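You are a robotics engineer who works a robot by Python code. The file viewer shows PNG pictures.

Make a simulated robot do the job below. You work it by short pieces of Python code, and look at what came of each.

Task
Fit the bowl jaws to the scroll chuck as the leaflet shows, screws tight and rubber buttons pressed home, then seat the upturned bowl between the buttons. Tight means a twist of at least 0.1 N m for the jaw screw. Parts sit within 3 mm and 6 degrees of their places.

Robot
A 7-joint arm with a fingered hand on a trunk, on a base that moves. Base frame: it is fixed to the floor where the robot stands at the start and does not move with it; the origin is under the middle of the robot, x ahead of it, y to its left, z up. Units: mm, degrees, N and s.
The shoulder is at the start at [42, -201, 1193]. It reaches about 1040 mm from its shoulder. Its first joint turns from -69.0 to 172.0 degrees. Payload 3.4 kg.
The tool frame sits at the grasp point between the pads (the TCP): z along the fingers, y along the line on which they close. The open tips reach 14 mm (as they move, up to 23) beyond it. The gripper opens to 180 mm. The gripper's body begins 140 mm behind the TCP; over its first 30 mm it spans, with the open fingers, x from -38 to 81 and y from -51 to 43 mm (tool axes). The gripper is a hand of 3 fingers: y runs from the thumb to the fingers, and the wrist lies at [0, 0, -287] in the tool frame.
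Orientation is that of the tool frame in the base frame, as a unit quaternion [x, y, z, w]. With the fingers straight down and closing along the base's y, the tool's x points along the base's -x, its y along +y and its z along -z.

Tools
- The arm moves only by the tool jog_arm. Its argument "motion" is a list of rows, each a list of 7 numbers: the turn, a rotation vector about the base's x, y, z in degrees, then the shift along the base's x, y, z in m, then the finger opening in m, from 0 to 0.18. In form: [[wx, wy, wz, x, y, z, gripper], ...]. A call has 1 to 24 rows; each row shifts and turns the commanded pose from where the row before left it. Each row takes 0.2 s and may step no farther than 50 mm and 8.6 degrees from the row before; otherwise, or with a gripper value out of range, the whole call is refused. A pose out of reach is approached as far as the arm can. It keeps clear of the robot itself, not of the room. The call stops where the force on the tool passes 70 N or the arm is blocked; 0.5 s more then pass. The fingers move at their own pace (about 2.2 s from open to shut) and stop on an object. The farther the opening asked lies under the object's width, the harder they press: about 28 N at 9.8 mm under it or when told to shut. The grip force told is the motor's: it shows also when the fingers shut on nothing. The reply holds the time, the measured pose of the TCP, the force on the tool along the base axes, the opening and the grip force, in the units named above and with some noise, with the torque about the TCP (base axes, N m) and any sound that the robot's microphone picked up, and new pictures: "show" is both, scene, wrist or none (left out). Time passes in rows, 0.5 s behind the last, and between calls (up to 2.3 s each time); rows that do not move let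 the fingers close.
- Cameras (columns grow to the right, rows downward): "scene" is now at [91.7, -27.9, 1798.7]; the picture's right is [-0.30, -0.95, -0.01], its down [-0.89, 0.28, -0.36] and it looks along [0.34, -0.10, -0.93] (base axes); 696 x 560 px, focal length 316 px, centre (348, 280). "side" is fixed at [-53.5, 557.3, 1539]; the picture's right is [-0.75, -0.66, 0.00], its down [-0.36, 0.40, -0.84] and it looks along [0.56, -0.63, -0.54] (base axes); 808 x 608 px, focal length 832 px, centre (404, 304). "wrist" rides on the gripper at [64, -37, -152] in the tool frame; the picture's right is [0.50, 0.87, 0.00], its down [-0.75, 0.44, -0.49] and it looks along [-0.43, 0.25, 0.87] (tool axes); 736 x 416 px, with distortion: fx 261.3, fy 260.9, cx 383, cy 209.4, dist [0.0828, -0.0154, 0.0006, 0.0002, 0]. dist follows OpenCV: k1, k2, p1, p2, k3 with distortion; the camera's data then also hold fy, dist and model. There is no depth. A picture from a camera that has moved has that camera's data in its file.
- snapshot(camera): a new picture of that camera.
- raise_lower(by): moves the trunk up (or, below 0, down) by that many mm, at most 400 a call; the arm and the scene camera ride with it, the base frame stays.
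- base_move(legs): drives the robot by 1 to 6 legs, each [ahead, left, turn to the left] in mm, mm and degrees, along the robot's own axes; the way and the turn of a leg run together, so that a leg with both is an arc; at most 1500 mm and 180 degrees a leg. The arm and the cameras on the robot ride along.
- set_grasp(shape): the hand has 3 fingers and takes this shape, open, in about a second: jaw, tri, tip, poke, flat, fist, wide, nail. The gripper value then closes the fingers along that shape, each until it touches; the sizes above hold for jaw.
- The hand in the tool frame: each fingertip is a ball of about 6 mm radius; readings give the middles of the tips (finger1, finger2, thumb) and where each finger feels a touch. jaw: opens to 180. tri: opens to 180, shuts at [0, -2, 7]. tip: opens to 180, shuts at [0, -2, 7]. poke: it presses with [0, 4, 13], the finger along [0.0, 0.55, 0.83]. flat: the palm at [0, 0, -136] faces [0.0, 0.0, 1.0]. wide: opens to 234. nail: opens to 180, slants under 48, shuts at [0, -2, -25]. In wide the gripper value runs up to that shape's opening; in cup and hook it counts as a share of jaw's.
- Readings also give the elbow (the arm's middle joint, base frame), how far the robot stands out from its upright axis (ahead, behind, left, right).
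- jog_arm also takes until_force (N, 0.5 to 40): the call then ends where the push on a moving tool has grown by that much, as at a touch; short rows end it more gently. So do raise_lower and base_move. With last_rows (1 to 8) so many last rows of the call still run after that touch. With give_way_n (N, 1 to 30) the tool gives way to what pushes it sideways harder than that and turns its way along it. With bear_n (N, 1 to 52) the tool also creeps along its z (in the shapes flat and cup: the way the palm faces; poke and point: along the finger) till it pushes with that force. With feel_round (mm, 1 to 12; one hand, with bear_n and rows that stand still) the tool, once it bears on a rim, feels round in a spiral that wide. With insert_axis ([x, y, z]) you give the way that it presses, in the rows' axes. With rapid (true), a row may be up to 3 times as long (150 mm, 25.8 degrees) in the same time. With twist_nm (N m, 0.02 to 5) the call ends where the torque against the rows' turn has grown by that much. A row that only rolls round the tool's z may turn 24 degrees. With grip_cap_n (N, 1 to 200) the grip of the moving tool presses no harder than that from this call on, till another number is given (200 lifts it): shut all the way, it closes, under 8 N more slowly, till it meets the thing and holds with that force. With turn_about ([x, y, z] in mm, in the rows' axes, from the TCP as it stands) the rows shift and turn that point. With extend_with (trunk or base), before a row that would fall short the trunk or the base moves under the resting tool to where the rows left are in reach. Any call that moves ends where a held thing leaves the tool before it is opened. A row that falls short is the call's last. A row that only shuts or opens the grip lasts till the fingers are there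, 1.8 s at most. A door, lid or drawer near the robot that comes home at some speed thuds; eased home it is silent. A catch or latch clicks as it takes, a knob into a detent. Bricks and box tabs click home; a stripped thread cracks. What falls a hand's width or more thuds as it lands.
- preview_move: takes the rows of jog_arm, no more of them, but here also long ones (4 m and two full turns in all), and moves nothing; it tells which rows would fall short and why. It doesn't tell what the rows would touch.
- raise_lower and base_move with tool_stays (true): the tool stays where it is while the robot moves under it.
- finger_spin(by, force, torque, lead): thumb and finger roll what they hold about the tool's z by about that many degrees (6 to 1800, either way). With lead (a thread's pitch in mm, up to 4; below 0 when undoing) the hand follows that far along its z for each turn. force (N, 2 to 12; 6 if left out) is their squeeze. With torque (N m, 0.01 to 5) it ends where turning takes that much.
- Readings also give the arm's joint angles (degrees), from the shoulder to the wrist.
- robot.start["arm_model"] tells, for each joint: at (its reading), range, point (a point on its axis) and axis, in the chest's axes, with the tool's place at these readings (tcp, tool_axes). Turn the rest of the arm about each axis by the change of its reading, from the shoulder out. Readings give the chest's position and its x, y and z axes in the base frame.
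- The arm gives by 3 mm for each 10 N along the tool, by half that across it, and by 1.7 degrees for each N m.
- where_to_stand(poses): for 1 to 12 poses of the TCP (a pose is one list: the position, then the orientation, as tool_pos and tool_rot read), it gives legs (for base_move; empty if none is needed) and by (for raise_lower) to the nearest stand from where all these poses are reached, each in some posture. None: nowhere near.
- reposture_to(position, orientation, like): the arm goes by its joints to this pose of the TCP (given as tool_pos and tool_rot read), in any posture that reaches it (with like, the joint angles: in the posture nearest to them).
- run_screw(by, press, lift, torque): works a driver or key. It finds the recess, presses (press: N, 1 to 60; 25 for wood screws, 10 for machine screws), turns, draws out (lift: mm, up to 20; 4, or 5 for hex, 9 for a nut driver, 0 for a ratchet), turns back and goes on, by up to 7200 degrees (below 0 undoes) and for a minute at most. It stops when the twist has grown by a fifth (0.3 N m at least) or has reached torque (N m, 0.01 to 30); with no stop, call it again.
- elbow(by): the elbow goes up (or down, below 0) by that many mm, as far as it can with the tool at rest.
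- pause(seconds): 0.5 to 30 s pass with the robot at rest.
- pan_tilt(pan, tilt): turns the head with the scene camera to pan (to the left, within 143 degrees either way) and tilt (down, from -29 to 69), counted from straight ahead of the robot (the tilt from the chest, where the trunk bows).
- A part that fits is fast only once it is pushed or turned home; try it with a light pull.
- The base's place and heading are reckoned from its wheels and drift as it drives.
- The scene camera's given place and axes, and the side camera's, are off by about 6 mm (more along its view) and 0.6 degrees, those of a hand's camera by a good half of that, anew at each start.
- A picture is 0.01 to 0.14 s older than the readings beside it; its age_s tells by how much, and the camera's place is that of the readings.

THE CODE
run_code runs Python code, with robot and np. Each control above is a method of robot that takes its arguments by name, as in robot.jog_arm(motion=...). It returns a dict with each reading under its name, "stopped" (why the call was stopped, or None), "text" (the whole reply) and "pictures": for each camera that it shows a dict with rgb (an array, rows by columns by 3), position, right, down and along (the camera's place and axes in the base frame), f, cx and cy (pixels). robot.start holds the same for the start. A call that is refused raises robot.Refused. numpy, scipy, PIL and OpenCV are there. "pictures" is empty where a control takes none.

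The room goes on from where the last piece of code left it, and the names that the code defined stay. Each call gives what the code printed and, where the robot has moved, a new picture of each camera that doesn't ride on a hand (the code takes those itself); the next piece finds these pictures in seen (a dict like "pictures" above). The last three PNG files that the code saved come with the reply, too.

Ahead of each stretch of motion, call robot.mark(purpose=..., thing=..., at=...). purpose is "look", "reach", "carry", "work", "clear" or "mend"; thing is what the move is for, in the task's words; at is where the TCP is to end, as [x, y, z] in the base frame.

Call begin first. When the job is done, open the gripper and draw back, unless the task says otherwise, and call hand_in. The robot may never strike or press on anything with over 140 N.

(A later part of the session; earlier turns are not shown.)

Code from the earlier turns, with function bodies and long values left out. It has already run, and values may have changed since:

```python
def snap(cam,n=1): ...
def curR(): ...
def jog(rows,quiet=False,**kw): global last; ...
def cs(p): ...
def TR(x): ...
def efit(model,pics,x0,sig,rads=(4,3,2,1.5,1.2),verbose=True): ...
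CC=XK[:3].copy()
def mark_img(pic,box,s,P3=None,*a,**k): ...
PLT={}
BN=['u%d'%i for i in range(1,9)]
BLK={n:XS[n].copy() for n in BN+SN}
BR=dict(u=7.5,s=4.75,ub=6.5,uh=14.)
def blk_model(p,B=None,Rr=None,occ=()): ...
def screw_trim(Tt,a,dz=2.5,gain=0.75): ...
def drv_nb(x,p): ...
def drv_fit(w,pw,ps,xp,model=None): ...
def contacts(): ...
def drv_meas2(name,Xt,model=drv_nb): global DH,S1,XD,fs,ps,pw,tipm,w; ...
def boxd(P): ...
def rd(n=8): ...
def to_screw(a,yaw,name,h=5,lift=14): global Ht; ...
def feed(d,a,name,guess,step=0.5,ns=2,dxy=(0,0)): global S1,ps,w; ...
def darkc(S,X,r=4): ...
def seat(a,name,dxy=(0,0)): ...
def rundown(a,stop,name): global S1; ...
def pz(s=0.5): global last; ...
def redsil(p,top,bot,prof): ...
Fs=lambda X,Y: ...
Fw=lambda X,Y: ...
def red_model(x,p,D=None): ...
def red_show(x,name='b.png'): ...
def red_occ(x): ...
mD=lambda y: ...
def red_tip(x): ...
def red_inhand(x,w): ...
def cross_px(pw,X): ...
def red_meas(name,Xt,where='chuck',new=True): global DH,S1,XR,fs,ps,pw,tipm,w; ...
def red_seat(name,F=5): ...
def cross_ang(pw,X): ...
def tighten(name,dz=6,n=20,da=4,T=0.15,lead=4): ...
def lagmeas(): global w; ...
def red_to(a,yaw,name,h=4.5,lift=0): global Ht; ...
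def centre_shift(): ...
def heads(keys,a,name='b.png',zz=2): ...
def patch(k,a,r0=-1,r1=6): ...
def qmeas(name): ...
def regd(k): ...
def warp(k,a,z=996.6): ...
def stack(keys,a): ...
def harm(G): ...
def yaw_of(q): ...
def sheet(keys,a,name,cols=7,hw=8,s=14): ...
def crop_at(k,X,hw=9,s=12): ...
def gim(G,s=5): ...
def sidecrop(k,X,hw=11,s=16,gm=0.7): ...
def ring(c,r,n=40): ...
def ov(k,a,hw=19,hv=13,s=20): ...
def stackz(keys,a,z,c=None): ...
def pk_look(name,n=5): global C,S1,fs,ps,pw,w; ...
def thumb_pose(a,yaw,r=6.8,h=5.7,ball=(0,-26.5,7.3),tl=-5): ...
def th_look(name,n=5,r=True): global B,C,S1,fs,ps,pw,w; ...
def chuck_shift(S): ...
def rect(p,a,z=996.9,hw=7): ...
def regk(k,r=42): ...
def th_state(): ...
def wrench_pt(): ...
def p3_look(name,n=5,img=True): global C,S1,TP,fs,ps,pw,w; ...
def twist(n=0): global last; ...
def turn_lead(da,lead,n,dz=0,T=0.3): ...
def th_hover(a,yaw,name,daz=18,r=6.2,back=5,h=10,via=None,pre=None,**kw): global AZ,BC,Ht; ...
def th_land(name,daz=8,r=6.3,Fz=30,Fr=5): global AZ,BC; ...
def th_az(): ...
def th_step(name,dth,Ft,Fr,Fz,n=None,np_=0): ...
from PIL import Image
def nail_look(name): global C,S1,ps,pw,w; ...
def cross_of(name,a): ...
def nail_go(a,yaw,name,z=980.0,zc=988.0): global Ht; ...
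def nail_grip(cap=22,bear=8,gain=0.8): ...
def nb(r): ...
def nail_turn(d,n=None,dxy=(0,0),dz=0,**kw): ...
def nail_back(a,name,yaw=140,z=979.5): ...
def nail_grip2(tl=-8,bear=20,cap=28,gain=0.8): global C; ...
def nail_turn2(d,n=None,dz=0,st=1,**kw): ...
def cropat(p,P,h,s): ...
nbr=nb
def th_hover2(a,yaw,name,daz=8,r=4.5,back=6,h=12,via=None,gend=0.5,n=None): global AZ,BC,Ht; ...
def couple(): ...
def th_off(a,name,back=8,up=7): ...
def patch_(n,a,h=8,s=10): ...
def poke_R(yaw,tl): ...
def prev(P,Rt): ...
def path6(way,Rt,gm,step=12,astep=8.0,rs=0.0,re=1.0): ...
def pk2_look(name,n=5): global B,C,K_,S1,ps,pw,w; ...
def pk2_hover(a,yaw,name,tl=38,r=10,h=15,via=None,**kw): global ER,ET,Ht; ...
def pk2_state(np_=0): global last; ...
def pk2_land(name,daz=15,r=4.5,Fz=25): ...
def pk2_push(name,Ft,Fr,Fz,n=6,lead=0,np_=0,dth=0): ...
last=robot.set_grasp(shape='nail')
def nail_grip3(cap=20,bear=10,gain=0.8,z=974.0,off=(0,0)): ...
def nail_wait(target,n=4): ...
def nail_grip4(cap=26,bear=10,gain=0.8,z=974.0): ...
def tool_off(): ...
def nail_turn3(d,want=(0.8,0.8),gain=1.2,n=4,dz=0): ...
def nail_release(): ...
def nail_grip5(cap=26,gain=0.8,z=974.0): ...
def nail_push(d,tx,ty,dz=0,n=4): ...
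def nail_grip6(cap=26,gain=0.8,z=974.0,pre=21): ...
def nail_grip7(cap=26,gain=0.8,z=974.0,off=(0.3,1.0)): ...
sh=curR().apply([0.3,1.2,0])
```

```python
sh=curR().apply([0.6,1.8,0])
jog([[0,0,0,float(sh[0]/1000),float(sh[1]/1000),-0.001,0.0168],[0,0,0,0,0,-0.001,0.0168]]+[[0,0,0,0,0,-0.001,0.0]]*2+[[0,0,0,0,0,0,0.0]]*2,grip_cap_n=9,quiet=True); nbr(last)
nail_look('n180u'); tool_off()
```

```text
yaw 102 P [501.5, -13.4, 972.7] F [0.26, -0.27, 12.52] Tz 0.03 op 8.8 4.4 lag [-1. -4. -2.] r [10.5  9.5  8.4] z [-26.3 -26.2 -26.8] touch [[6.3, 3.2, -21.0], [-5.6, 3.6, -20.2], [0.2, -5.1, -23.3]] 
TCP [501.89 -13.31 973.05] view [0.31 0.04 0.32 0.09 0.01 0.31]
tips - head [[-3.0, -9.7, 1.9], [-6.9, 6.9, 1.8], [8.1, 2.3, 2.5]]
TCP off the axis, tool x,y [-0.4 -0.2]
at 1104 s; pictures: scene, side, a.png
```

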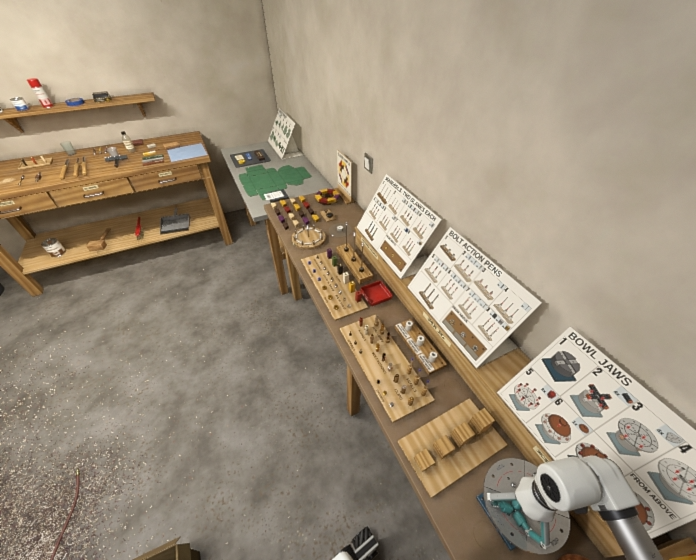

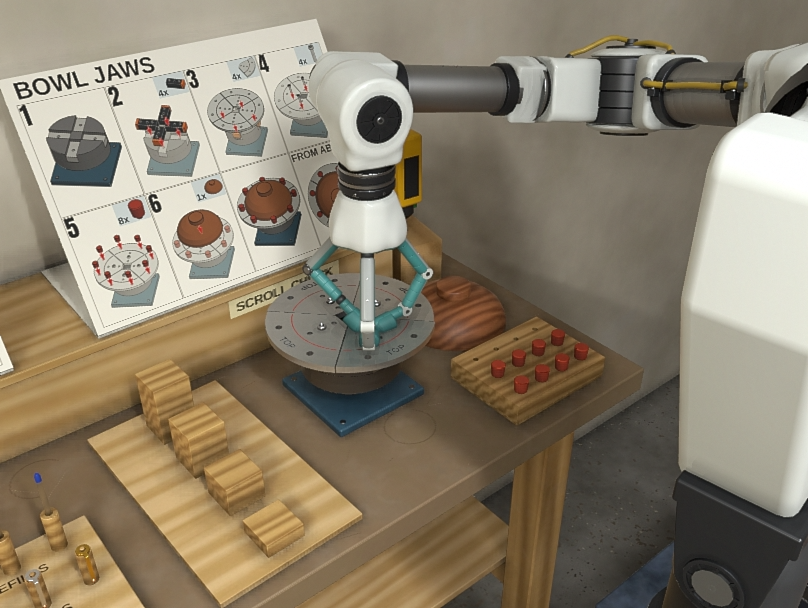

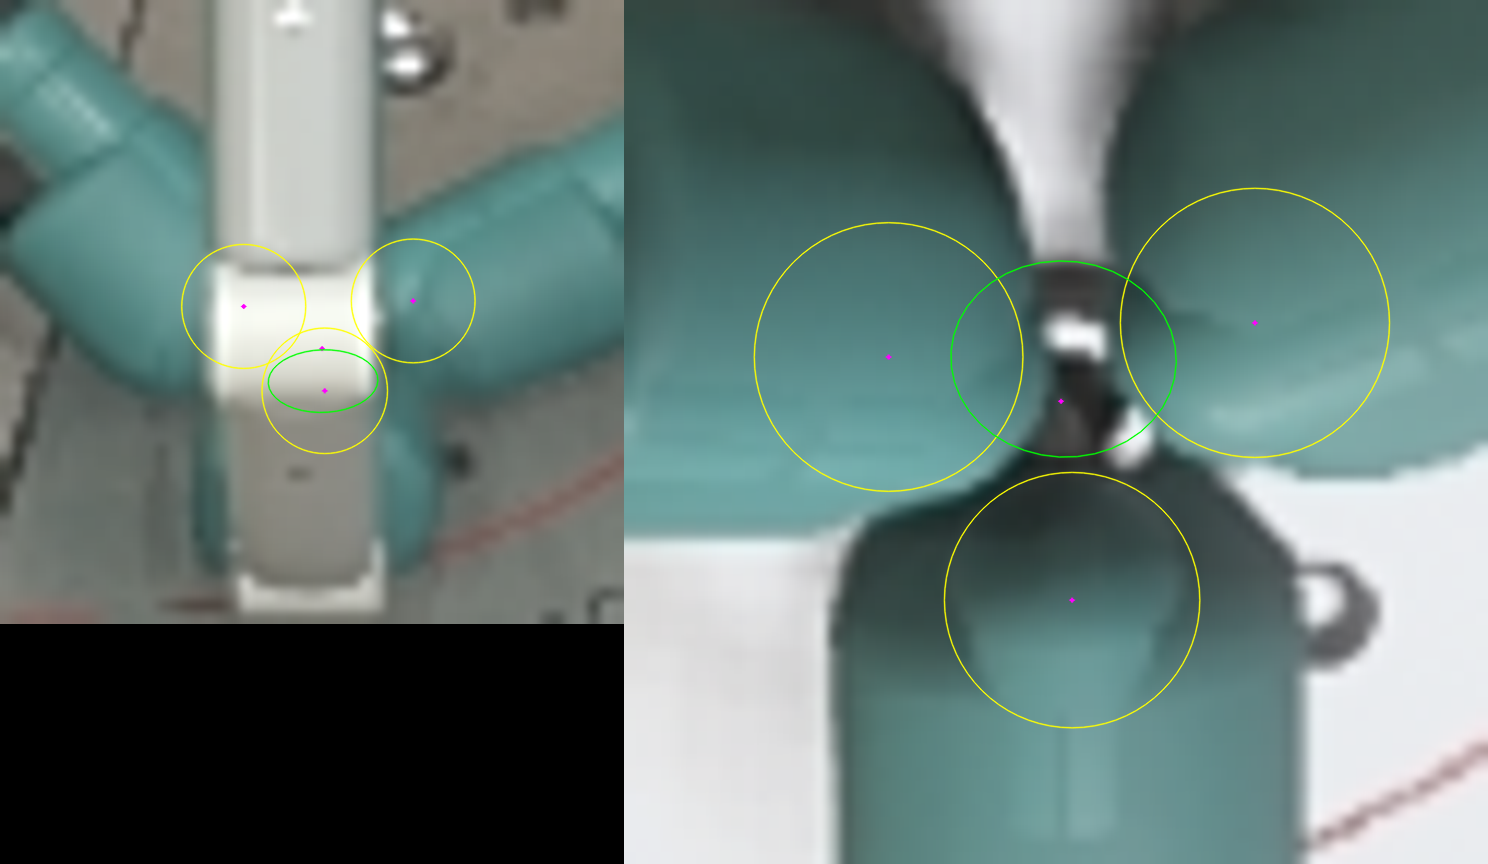

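```python
nail_turn(-8,n=2,dz=-5.0,grip_cap_n=26)
if last['finger_force']<7: nail_turn(-8,n=2,dz=-5.0)
if last['finger_force']>7: nail_wait(26,3)
nail_look('n180v'); tool_off()
```

```text
yaw 94 P [502.4, -13.3, 971.5] F [0.23, 1.42, 20.98] Tz 0.03 op 10.1 4.6 lag [ -4. -12.  -6.] r [9.8 9.8 6.9] z [-27.1 -27.5 -28.2] touch [[9.9, 5.5, -21.9], [-7.7, 5.4, -20.5], [0.1, -5.2, -24.1]] 
yaw 86 P [502.6, -13.2, 970.3] F [-0.11, -0.13, 30.76] Tz 0.16 op 11.0 4.9 lag [ -8. -14.  -3.] r [10.9 11.   6.6] z [-27.8 -27.5 -28.7] touch [[10.3, 7.0, -22.2], [-9.1, 6.5, -22.6], [1.1, -4.7, -24.2]] 
TCP [502.57 -13.02 971.09] view [-0.39 -0.08  0.36 -0.03  0.01  0.32]
tips - head [[-4.3, -9.3, 1.4], [-6.7, 8.9, 1.2], [7.1, 0.3, 2.5]]
TCP off the axis, tool x,y [-0.7 -0.7]
at 1106 s; pictures: scene, side, a.png
```

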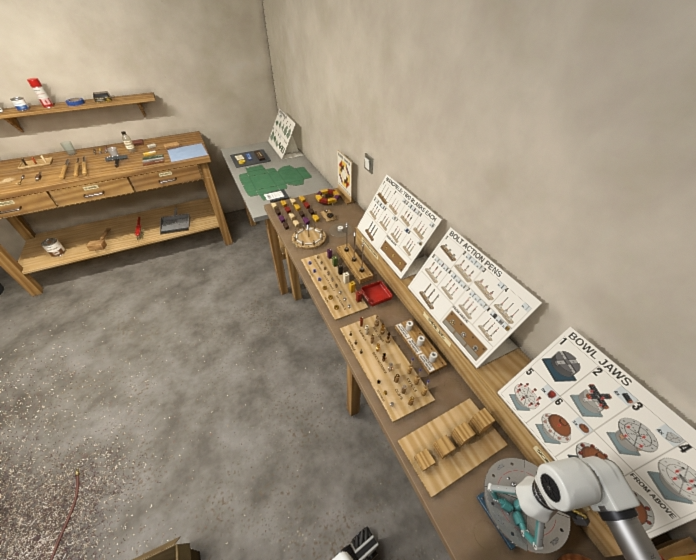

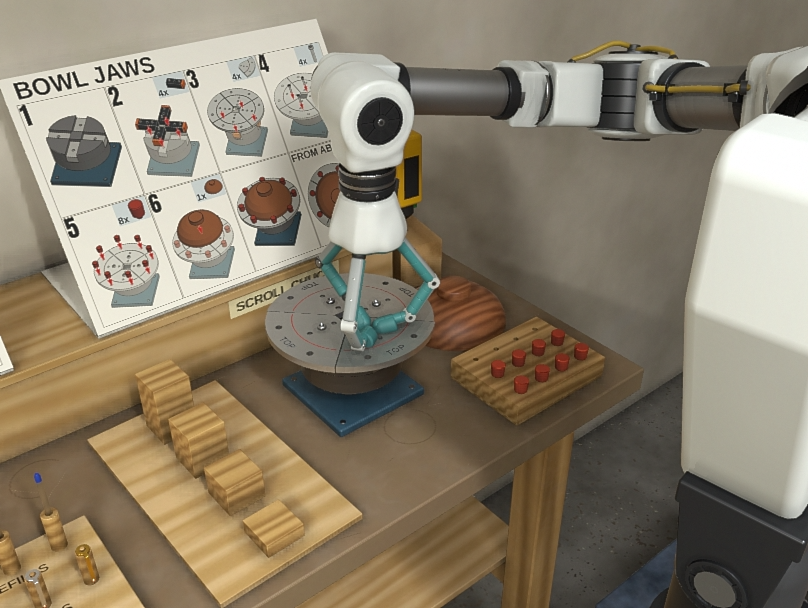

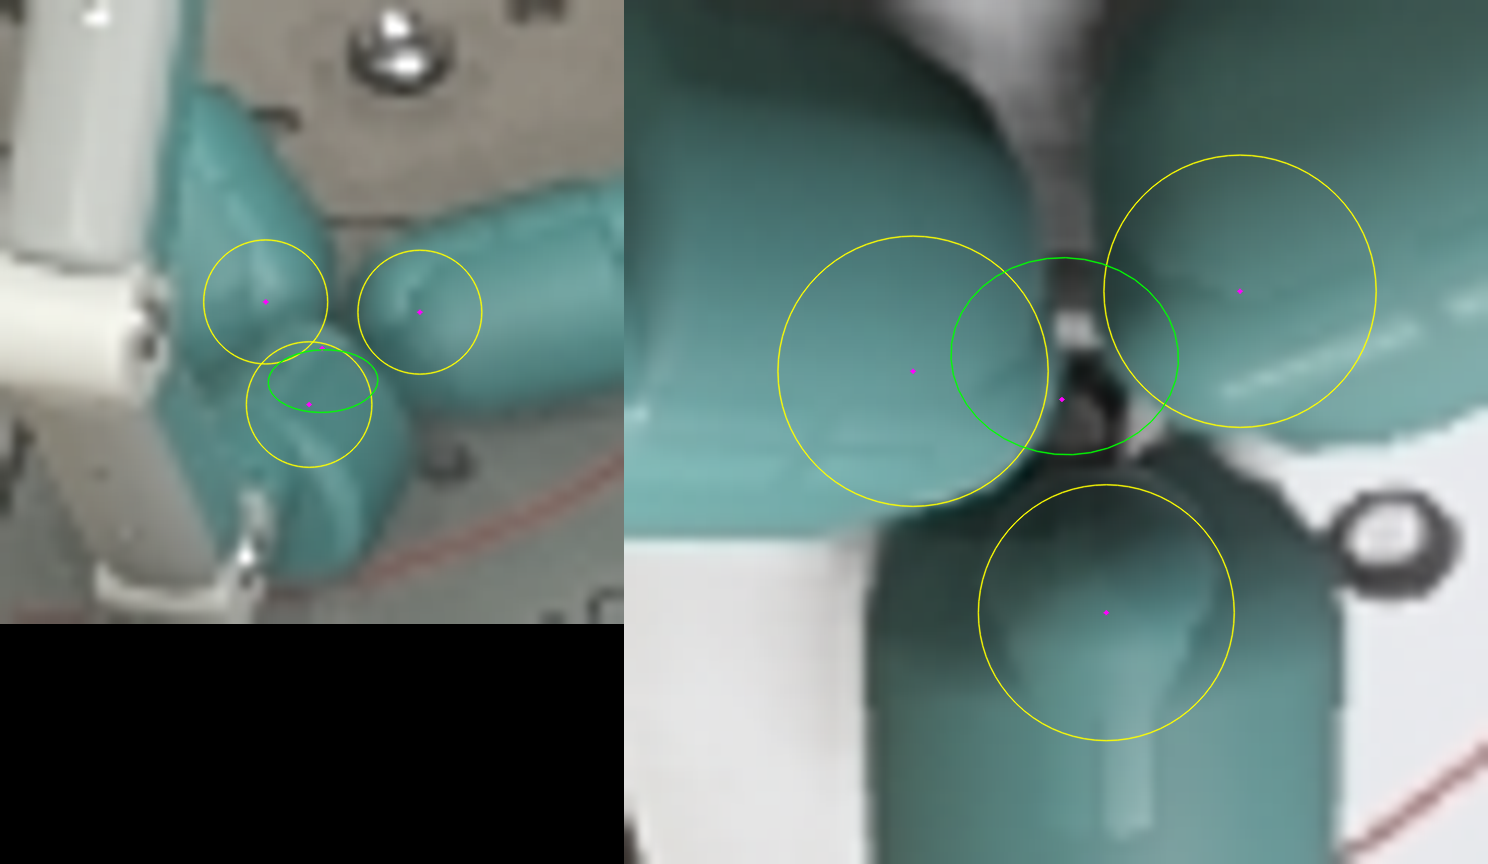

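```python
nail_turn(-10,n=2,dz=9.0,dxy=curR().apply([0.5,1.2,0])[:2])
if last['finger_force']>7: nail_wait(26,3)
nail_look('n180w'); tool_off()
```

```text
yaw 76 P [500.8, -14.6, 973.5] F [1.61, -0.9, 14.4] Tz 0.03 op 8.9 10.7 lag [-13. -11.  -2.] r [ 9.8 10.5  7.1] z [-27.  -25.8 -28.5] touch [[5.6, 3.5, -21.0], [-6.0, 3.2, -20.4], [-0.8, -4.8, -24.1]] 
yaw 76 P [500.7, -14.6, 973.3] F [1.7, -2.15, 12.34] Tz 0.02 op 8.9 18.9 lag [-13. -10.  -2.] r [ 9.8 10.2  7.1] z [-27.  -27.  -28.5] touch [[4.7, 4.0, -20.5], [-6.1, 2.6, -21.5], [-0.4, -5.1, -22.8]] 
yaw 76 P [500.8, -14.6, 973.2] F [1.77, -2.28, 12.18] Tz 0.06 op 8.7 26.1 lag [-13. -10.  -2.] r [ 9.8 10.2  7.1] z [-27.  -27.  -28.5] touch [[5.2, 4.0, -20.8], [-7.1, 2.9, -21.0], [-1.1, -5.2, -23.4]] 
TCP [501.75 -14.24 972.33] view [ 0.82  0.11 -1.16 -0.01 -0.09  0.48]
tips - head [[-5.3, -9.1, 1.9], [-4.7, 8.5, 1.9], [6.7, -2.2, 3.5]]
TCP off the axis, tool x,y [ 0.5 -0.1]
at 1109 s; pictures: scene, side, a.png
```

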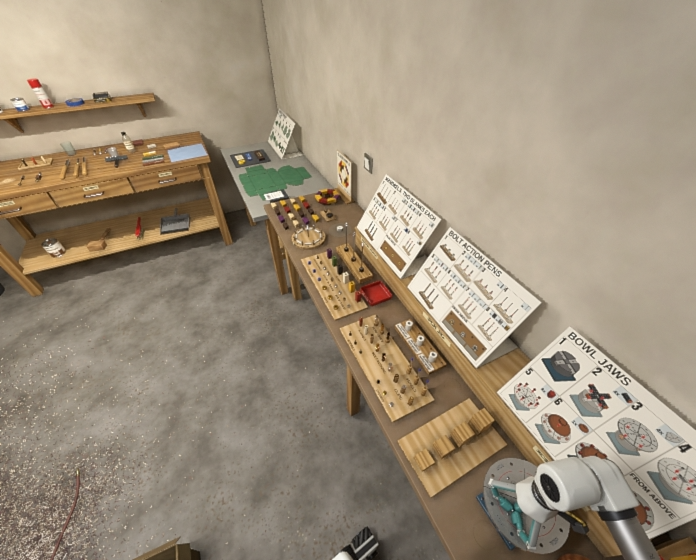

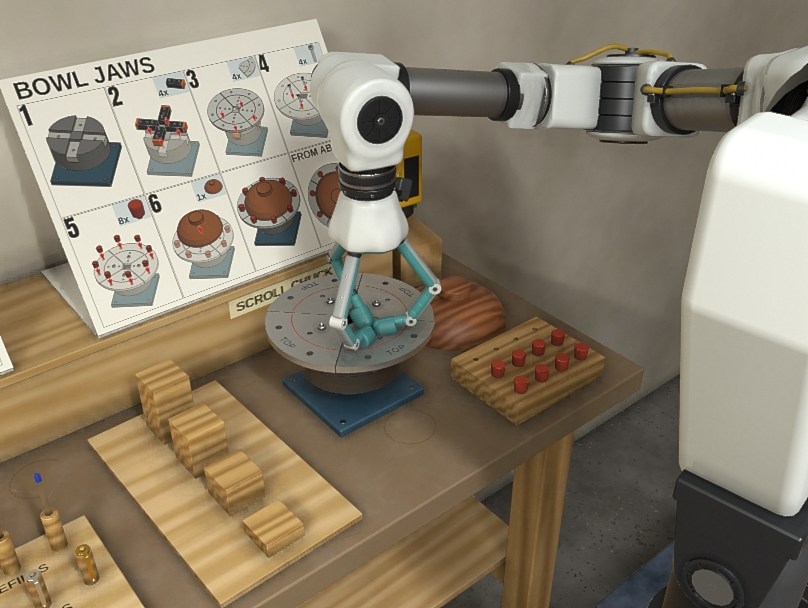

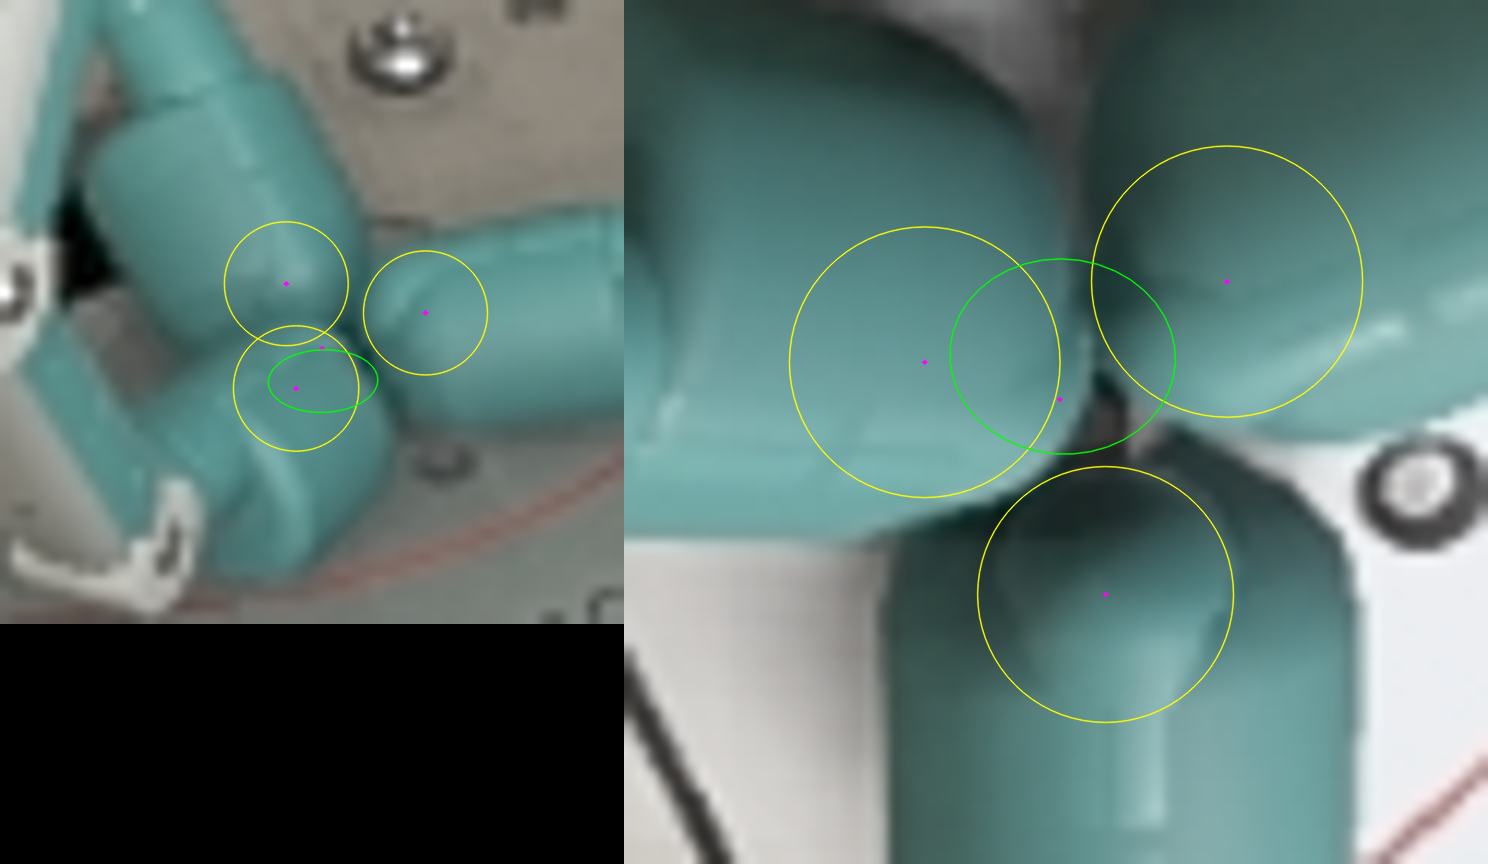

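```python
nail_turn(-22,n=4)
nail_look('n180x'); tool_off(); twist(1)
```

```text
yaw 55 P [502.4, -13.0, 972.9] F [1.75, 2.84, 12.61] Tz 0.12 op 8.6 26.2 lag [-24. -24.  -9.] r [10.1 10.4  6. ] z [-27.1 -26.7 -29.1] touch [[6.9, 3.9, -21.3], [-4.6, 4.5, -20.6], [-0.2, -5.6, -23.2]] 
TCP [502.1  -13.45 972.7 ] view [-0.38 -0.28 -0.06 -0.01 -0.2   0.45]
tips - head [[-6.6, -7.2, 2.4], [-3.2, 10.1, 2.0], [5.4, -2.4, 4.4]]
TCP off the axis, tool x,y [-0.4 -0.1]
F [ 1.3  2.9 12.4] Tz [0.12, 0.09] twist about the screw 0.106
at 1111 s; pictures: scene, side, a.png
```

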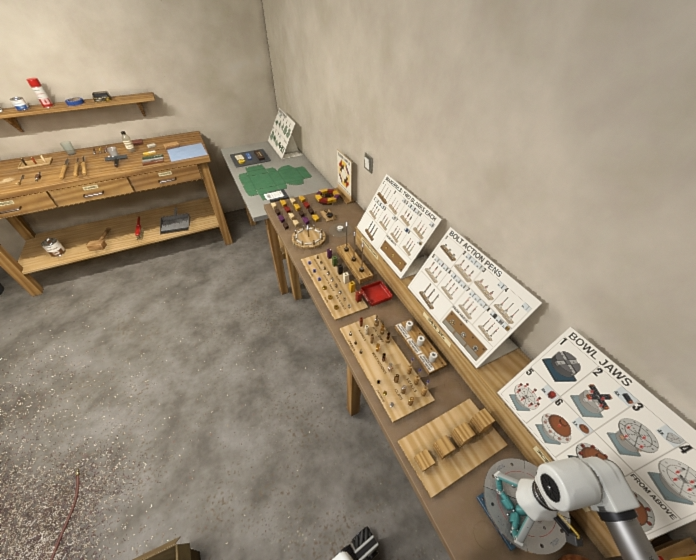

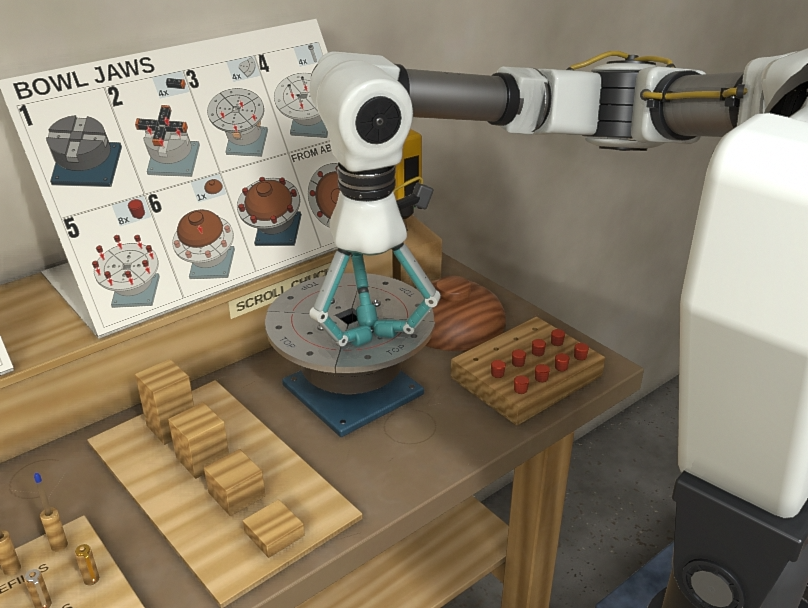

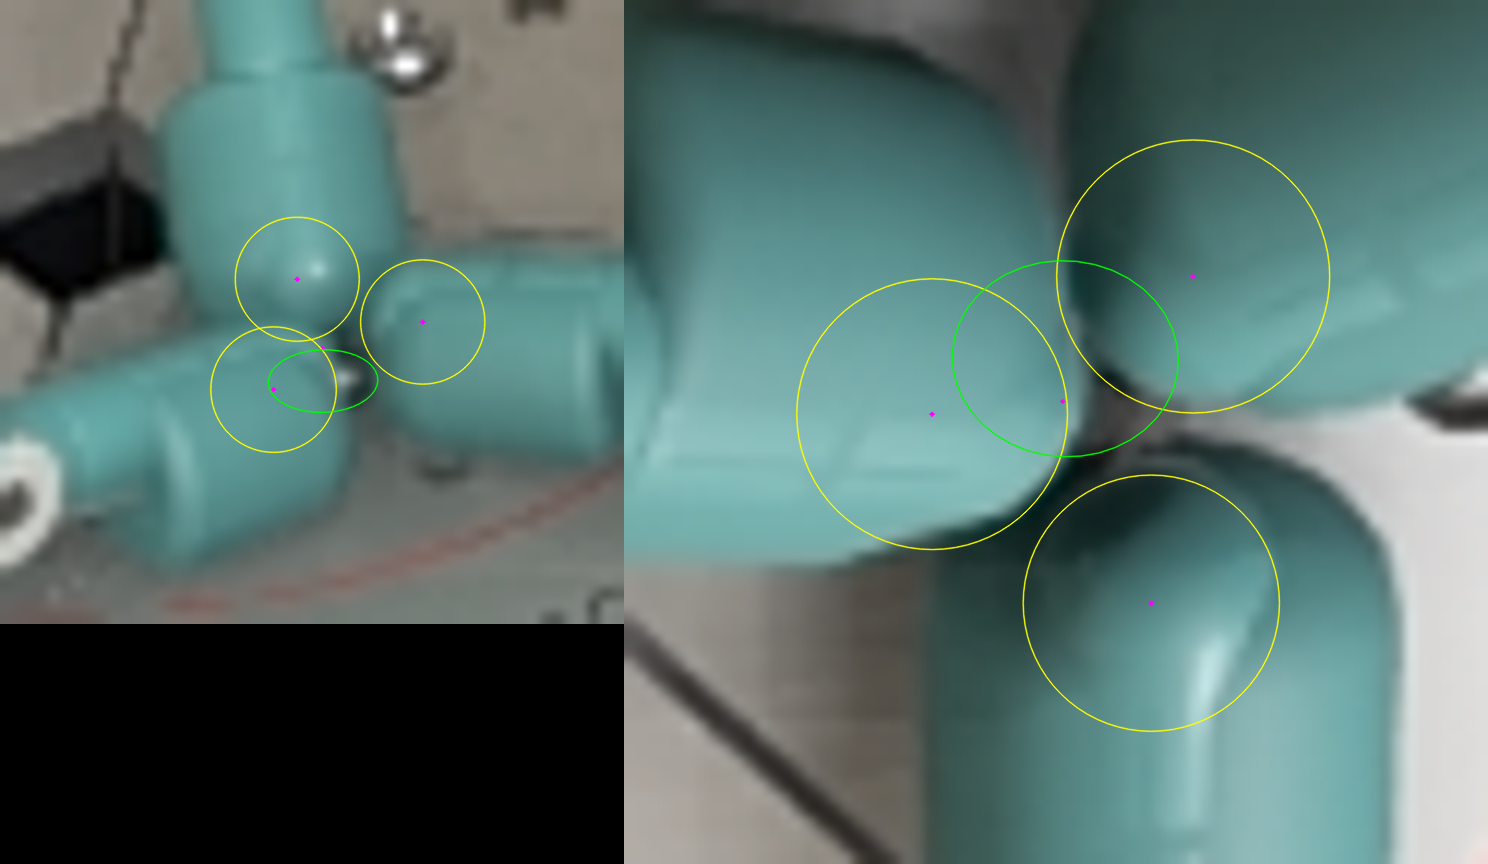

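```python
nail_turn(-14,n=3)
nail_look('n180y'); tool_off(); twist(2)
```

```text
yaw 40 P [502.3, -13.3, 972.8] F [0.89, -1.3, 13.18] Tz 0.12 op 8.6 26.2 lag [-24. -26.  -9.] r [10.1 11.   6. ] z [-27.1 -26.8 -29.1] touch [[6.1, 2.4, -21.1], [-4.3, 4.7, -21.2], [-0.3, -3.4, -23.4]] 
TCP [501.98 -14.22 972.15] view [-0.12 -0.83 -0.44  0.09 -0.34  0.46]
tips - head [[-8.3, -6.3, 1.8], [-1.2, 10.3, 1.6], [4.5, -4.5, 3.9]]
TCP off the axis, tool x,y [ 0.2 -0.5]
F [ 0.6 -1.6 13.4] Tz [0.12, 0.15, 0.17] twist about the screw 0.147
at 1113 s; pictures: scene, side, a.png
```

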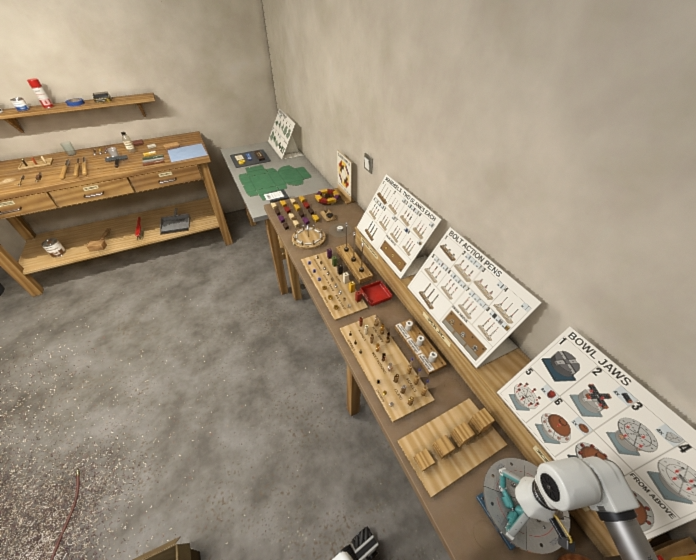

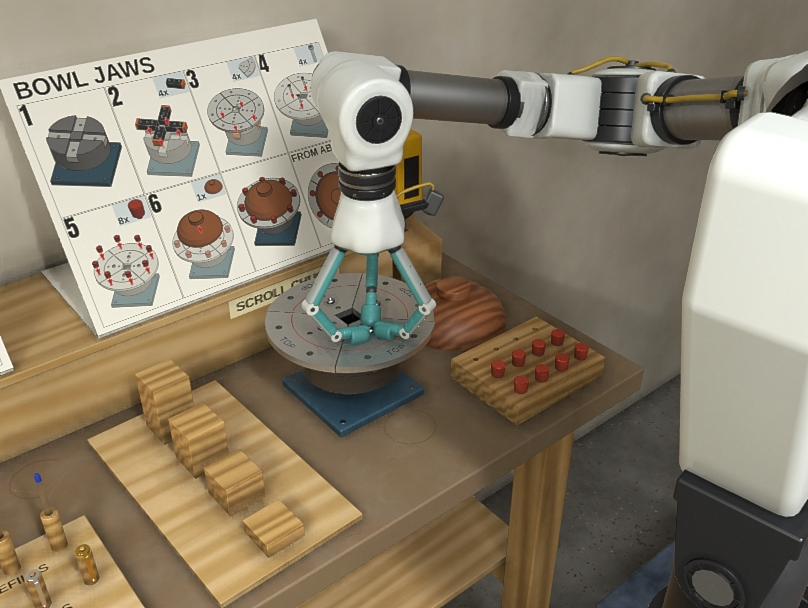

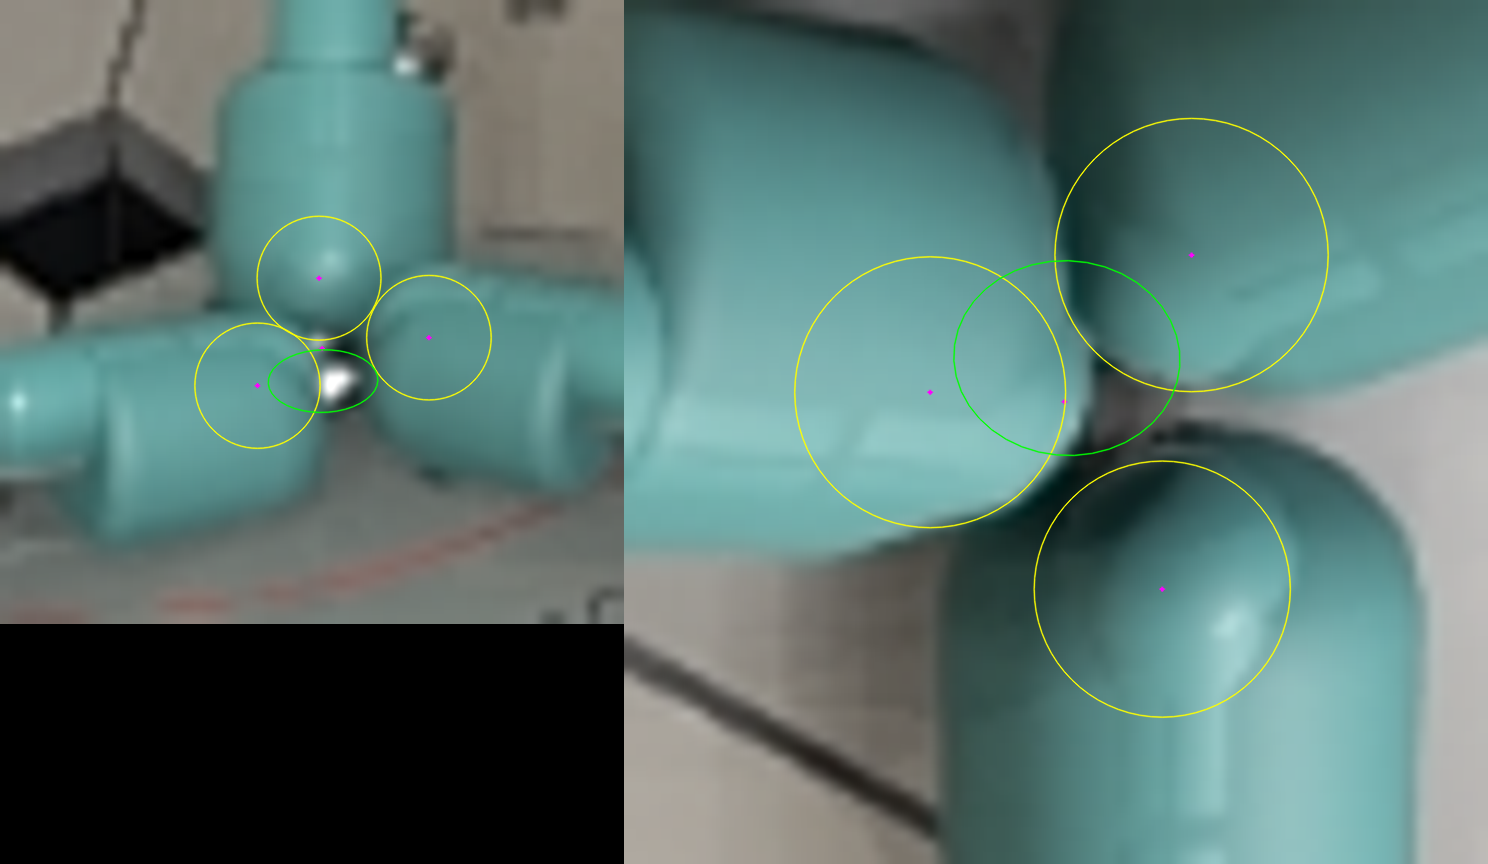

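```python
nail_turn(-14,n=3)
nail_look('n180z'); tool_off(); twist(2)
```

```text
yaw 26 P [500.3, -14.6, 972.4] F [-2.57, -1.79, 13.56] Tz 0.17 op 8.6 25.8 lag [-30. -30.  -9.] r [ 9.5 11.2  6. ] z [-26.7 -27.2 -29.1] touch [[4.4, 0.6, -20.6], [-5.2, 5.2, -21.3], [-1.3, -4.6, -23.1]] 
TCP [501.92 -15.78 971.95] view [ 1.4  -1.35 -0.4  -0.03 -0.    0.67]
tips - head [[-8.6, -6.3, 1.2], [0.7, 9.1, 1.7], [3.4, -7.0, 3.7]]
TCP off the axis, tool x,y [ 0.8 -1.9]
F [-3.2 -2.1 13.8] Tz [0.17, 0.21, 0.15] twist about the screw 0.170
at 1115 s; pictures: scene, side, a.png
```

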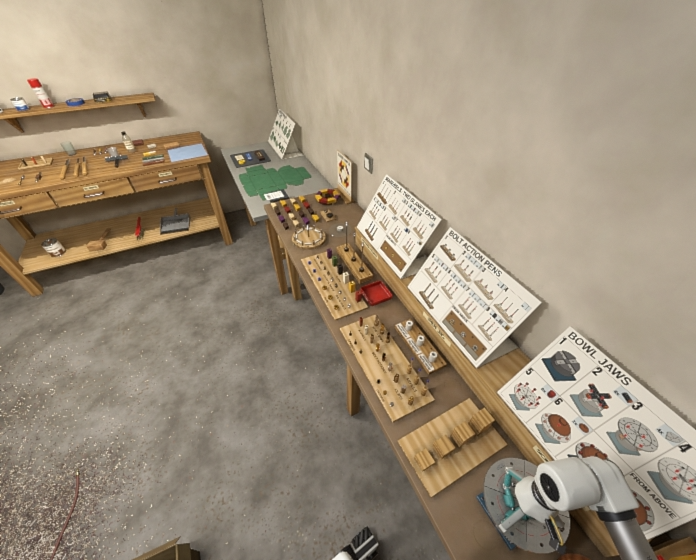

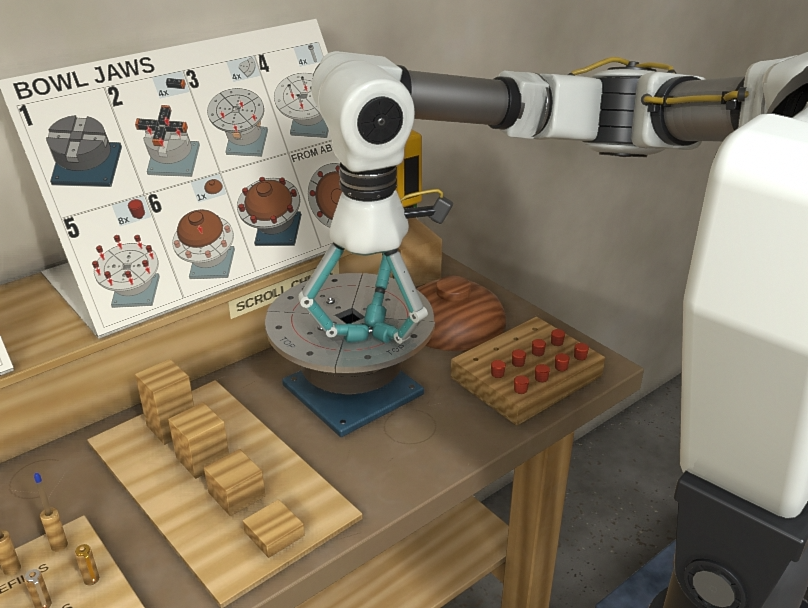

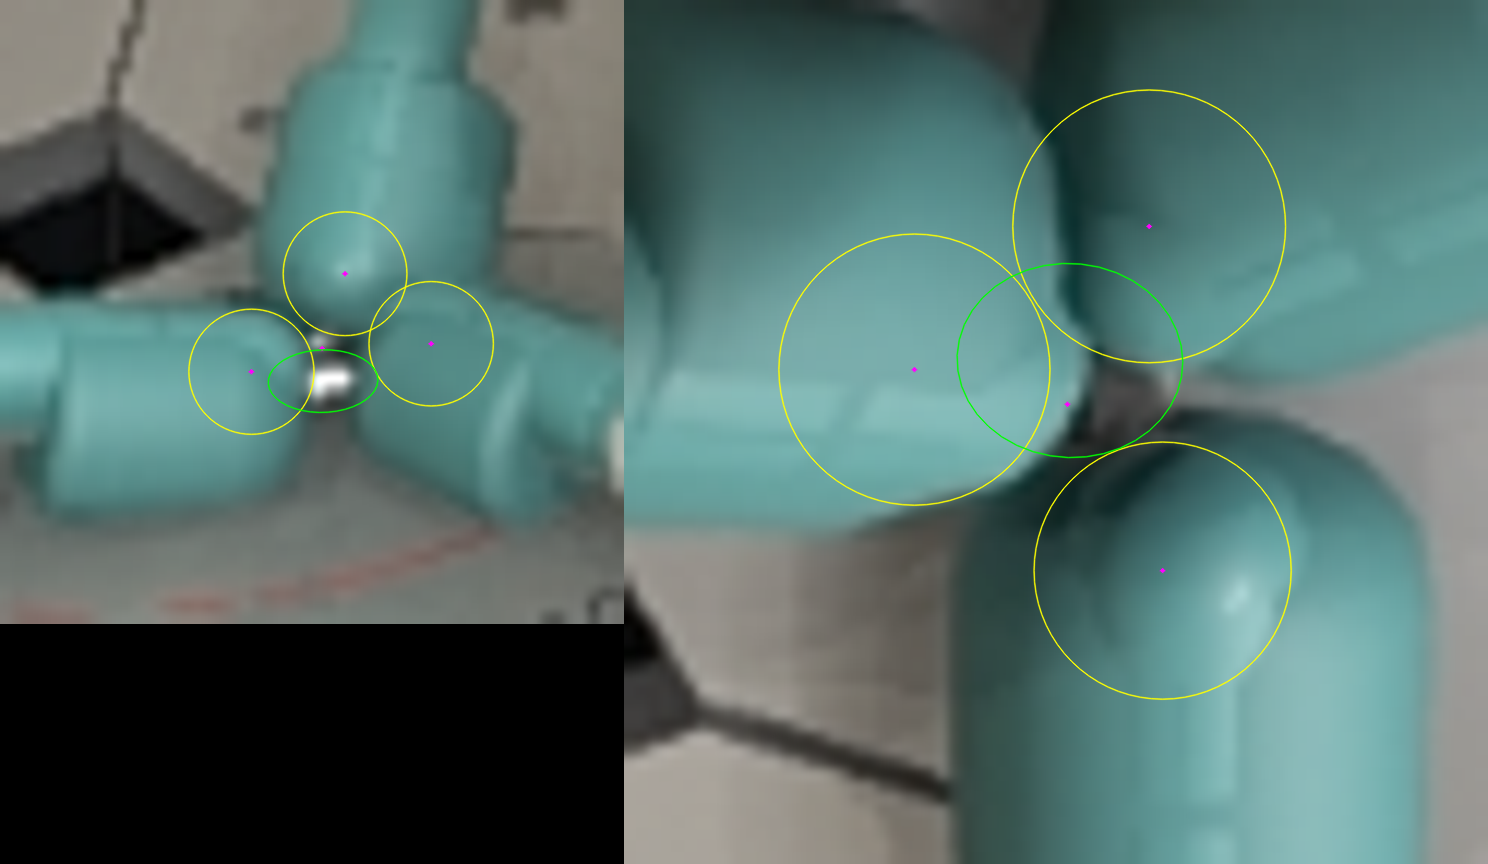

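```python
S1=snap('side',12); ps=cs(S1)
BH={}
for a,c in PLT.items():
    for s in (-1,1):
        BH[(a,s)]=c[:3]+TR(c).apply([39.45,s*32.9,0])
for k,v in BH.items(): 
    d=v[:2]-CC[:2]; print(k,v.round(1),'R %.1f az %.1f'%(np.hypot(*d),np.degrees(np.arctan2(d[1],d[0]))%360))
im1=mark_img(ps,(50,130,350,330),4,None,None,None,None,gamma=0.9)
im2=mark_img(ps,(250,255,450,395),6,list(BH.values()),None,None,[ring(v,3.75) for v in BH.values()],gamma=0.8)
im=Image.new('RGB',(1200,im1.height+im2.height)); im.paste(im1,(0,0)); im.paste(im2,(0,im1.height)); im.save('a.png')
print(BR)
```

```text
(0, -1) [612.8 -66.1 993.5] R 85.0 az 327.4
(0, 1) [624.2  -1.3 993.7] R 85.2 az 12.9
(180, -1) [468.4  25.3 993.9] R 86.0 az 147.9
(180, 1) [456.6 -39.5 993.6] R 86.8 az 192.7
(270, -1) [494.7 -92.3 993.4] R 85.6 az 237.1
(270, 1) [ 559.5 -103.9  993.3] R 85.5 az 282.4
(90, -1) [586.5  51.7 993.5] R 85.1 az 57.8
(90, 1) [521.7  62.9 994. ] R 85.6 az 103.2
{'u': 8.53, 's': 5.2, 'ub': 8.1, 'uh': 16.0}
at 1115 s; pictures: a.png
```

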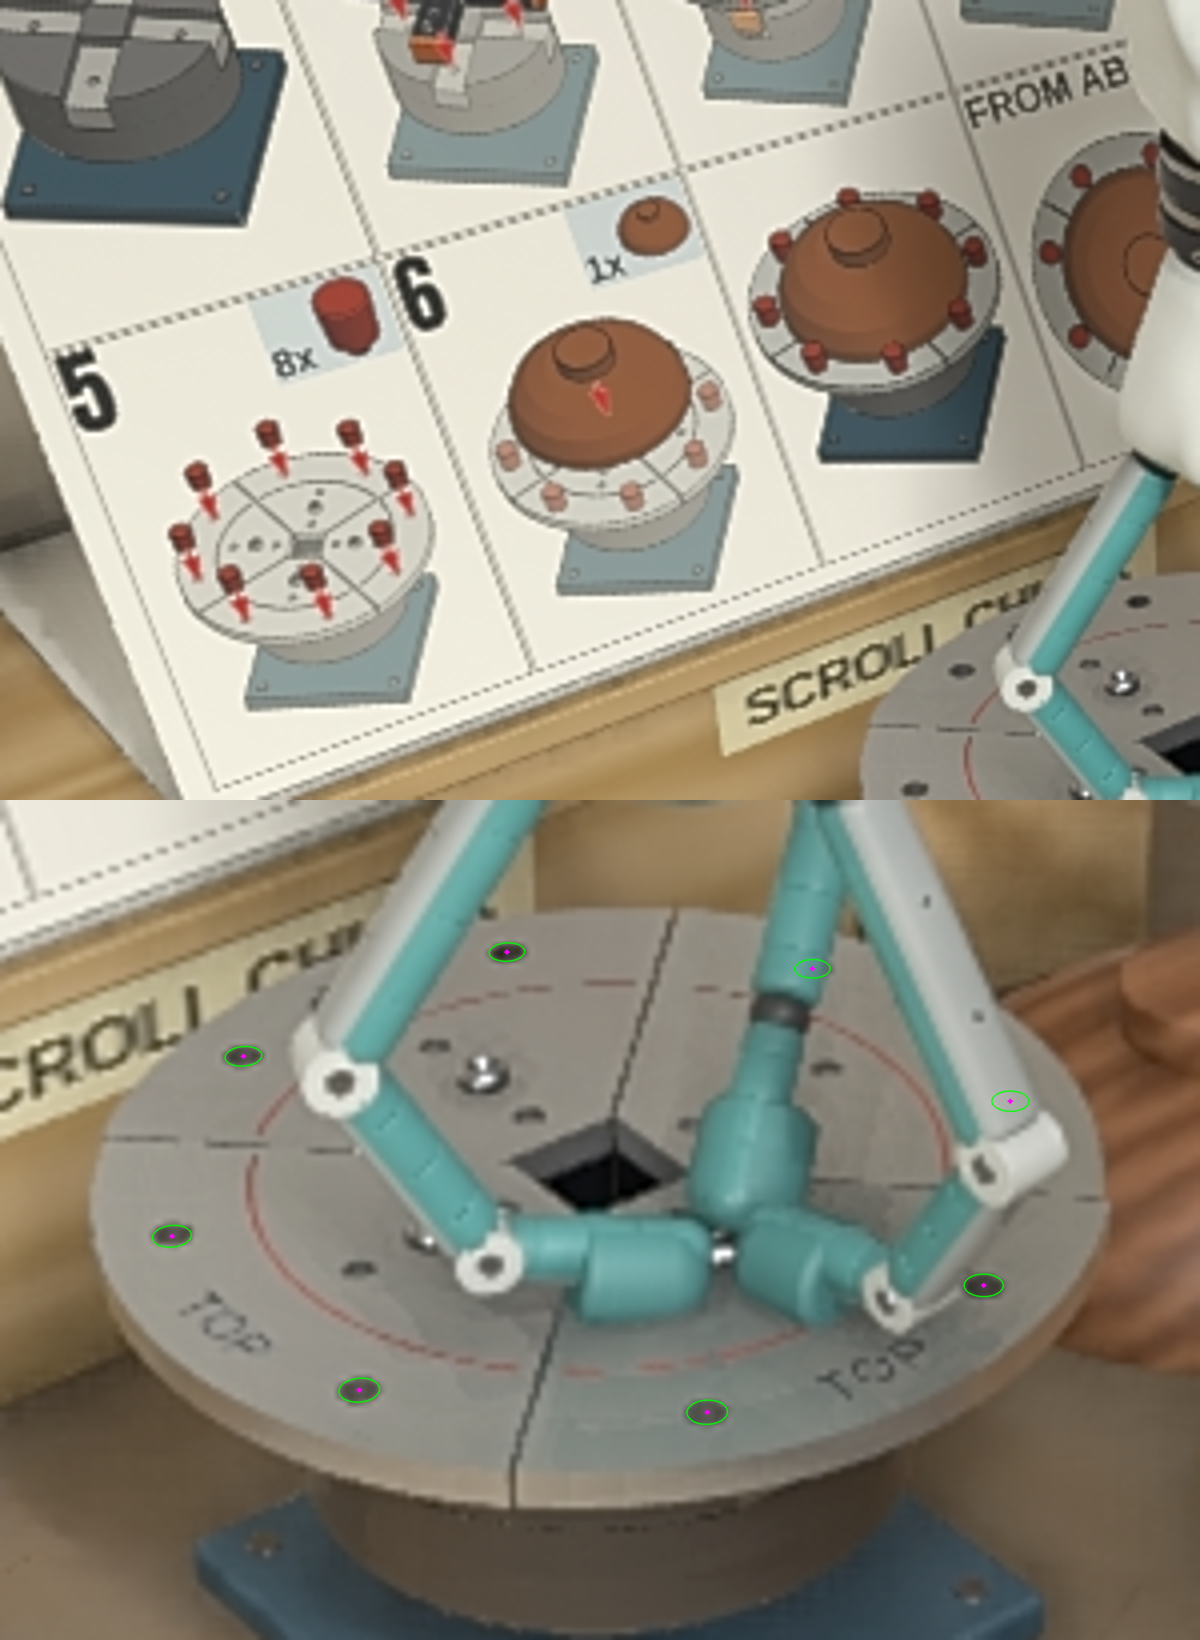

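```python
BU=['u%d'%i for i in range(1,9)]
P_,T_,v=blk_model(ps,{n:BLK[n] for n in BU})
m=lambda x,p_:(P_+np.r_[x[:2],0],T_,v)
print('block shift seen by side',efit(m,[ps],[0,0],[3,3],rads=(2,1.5,1.2)))
im=mark_img(ps,(440,305,620,430),7,[BLK[n] for n in BU],None,None,[ring(BLK[n],8.53) for n in BU],gamma=0.8); im.save('a.png')
print(BN)
```

```text
fit [ 0.15 -0.45] sd [0.07 0.09] n [240] med 0.2
block shift seen by side [ 0.15 -0.45]
['u1', 'u2', 'u3', 'u4', 'u5', 'u6', 'u7', 'u8']
at 1115 s; pictures: a.png
```

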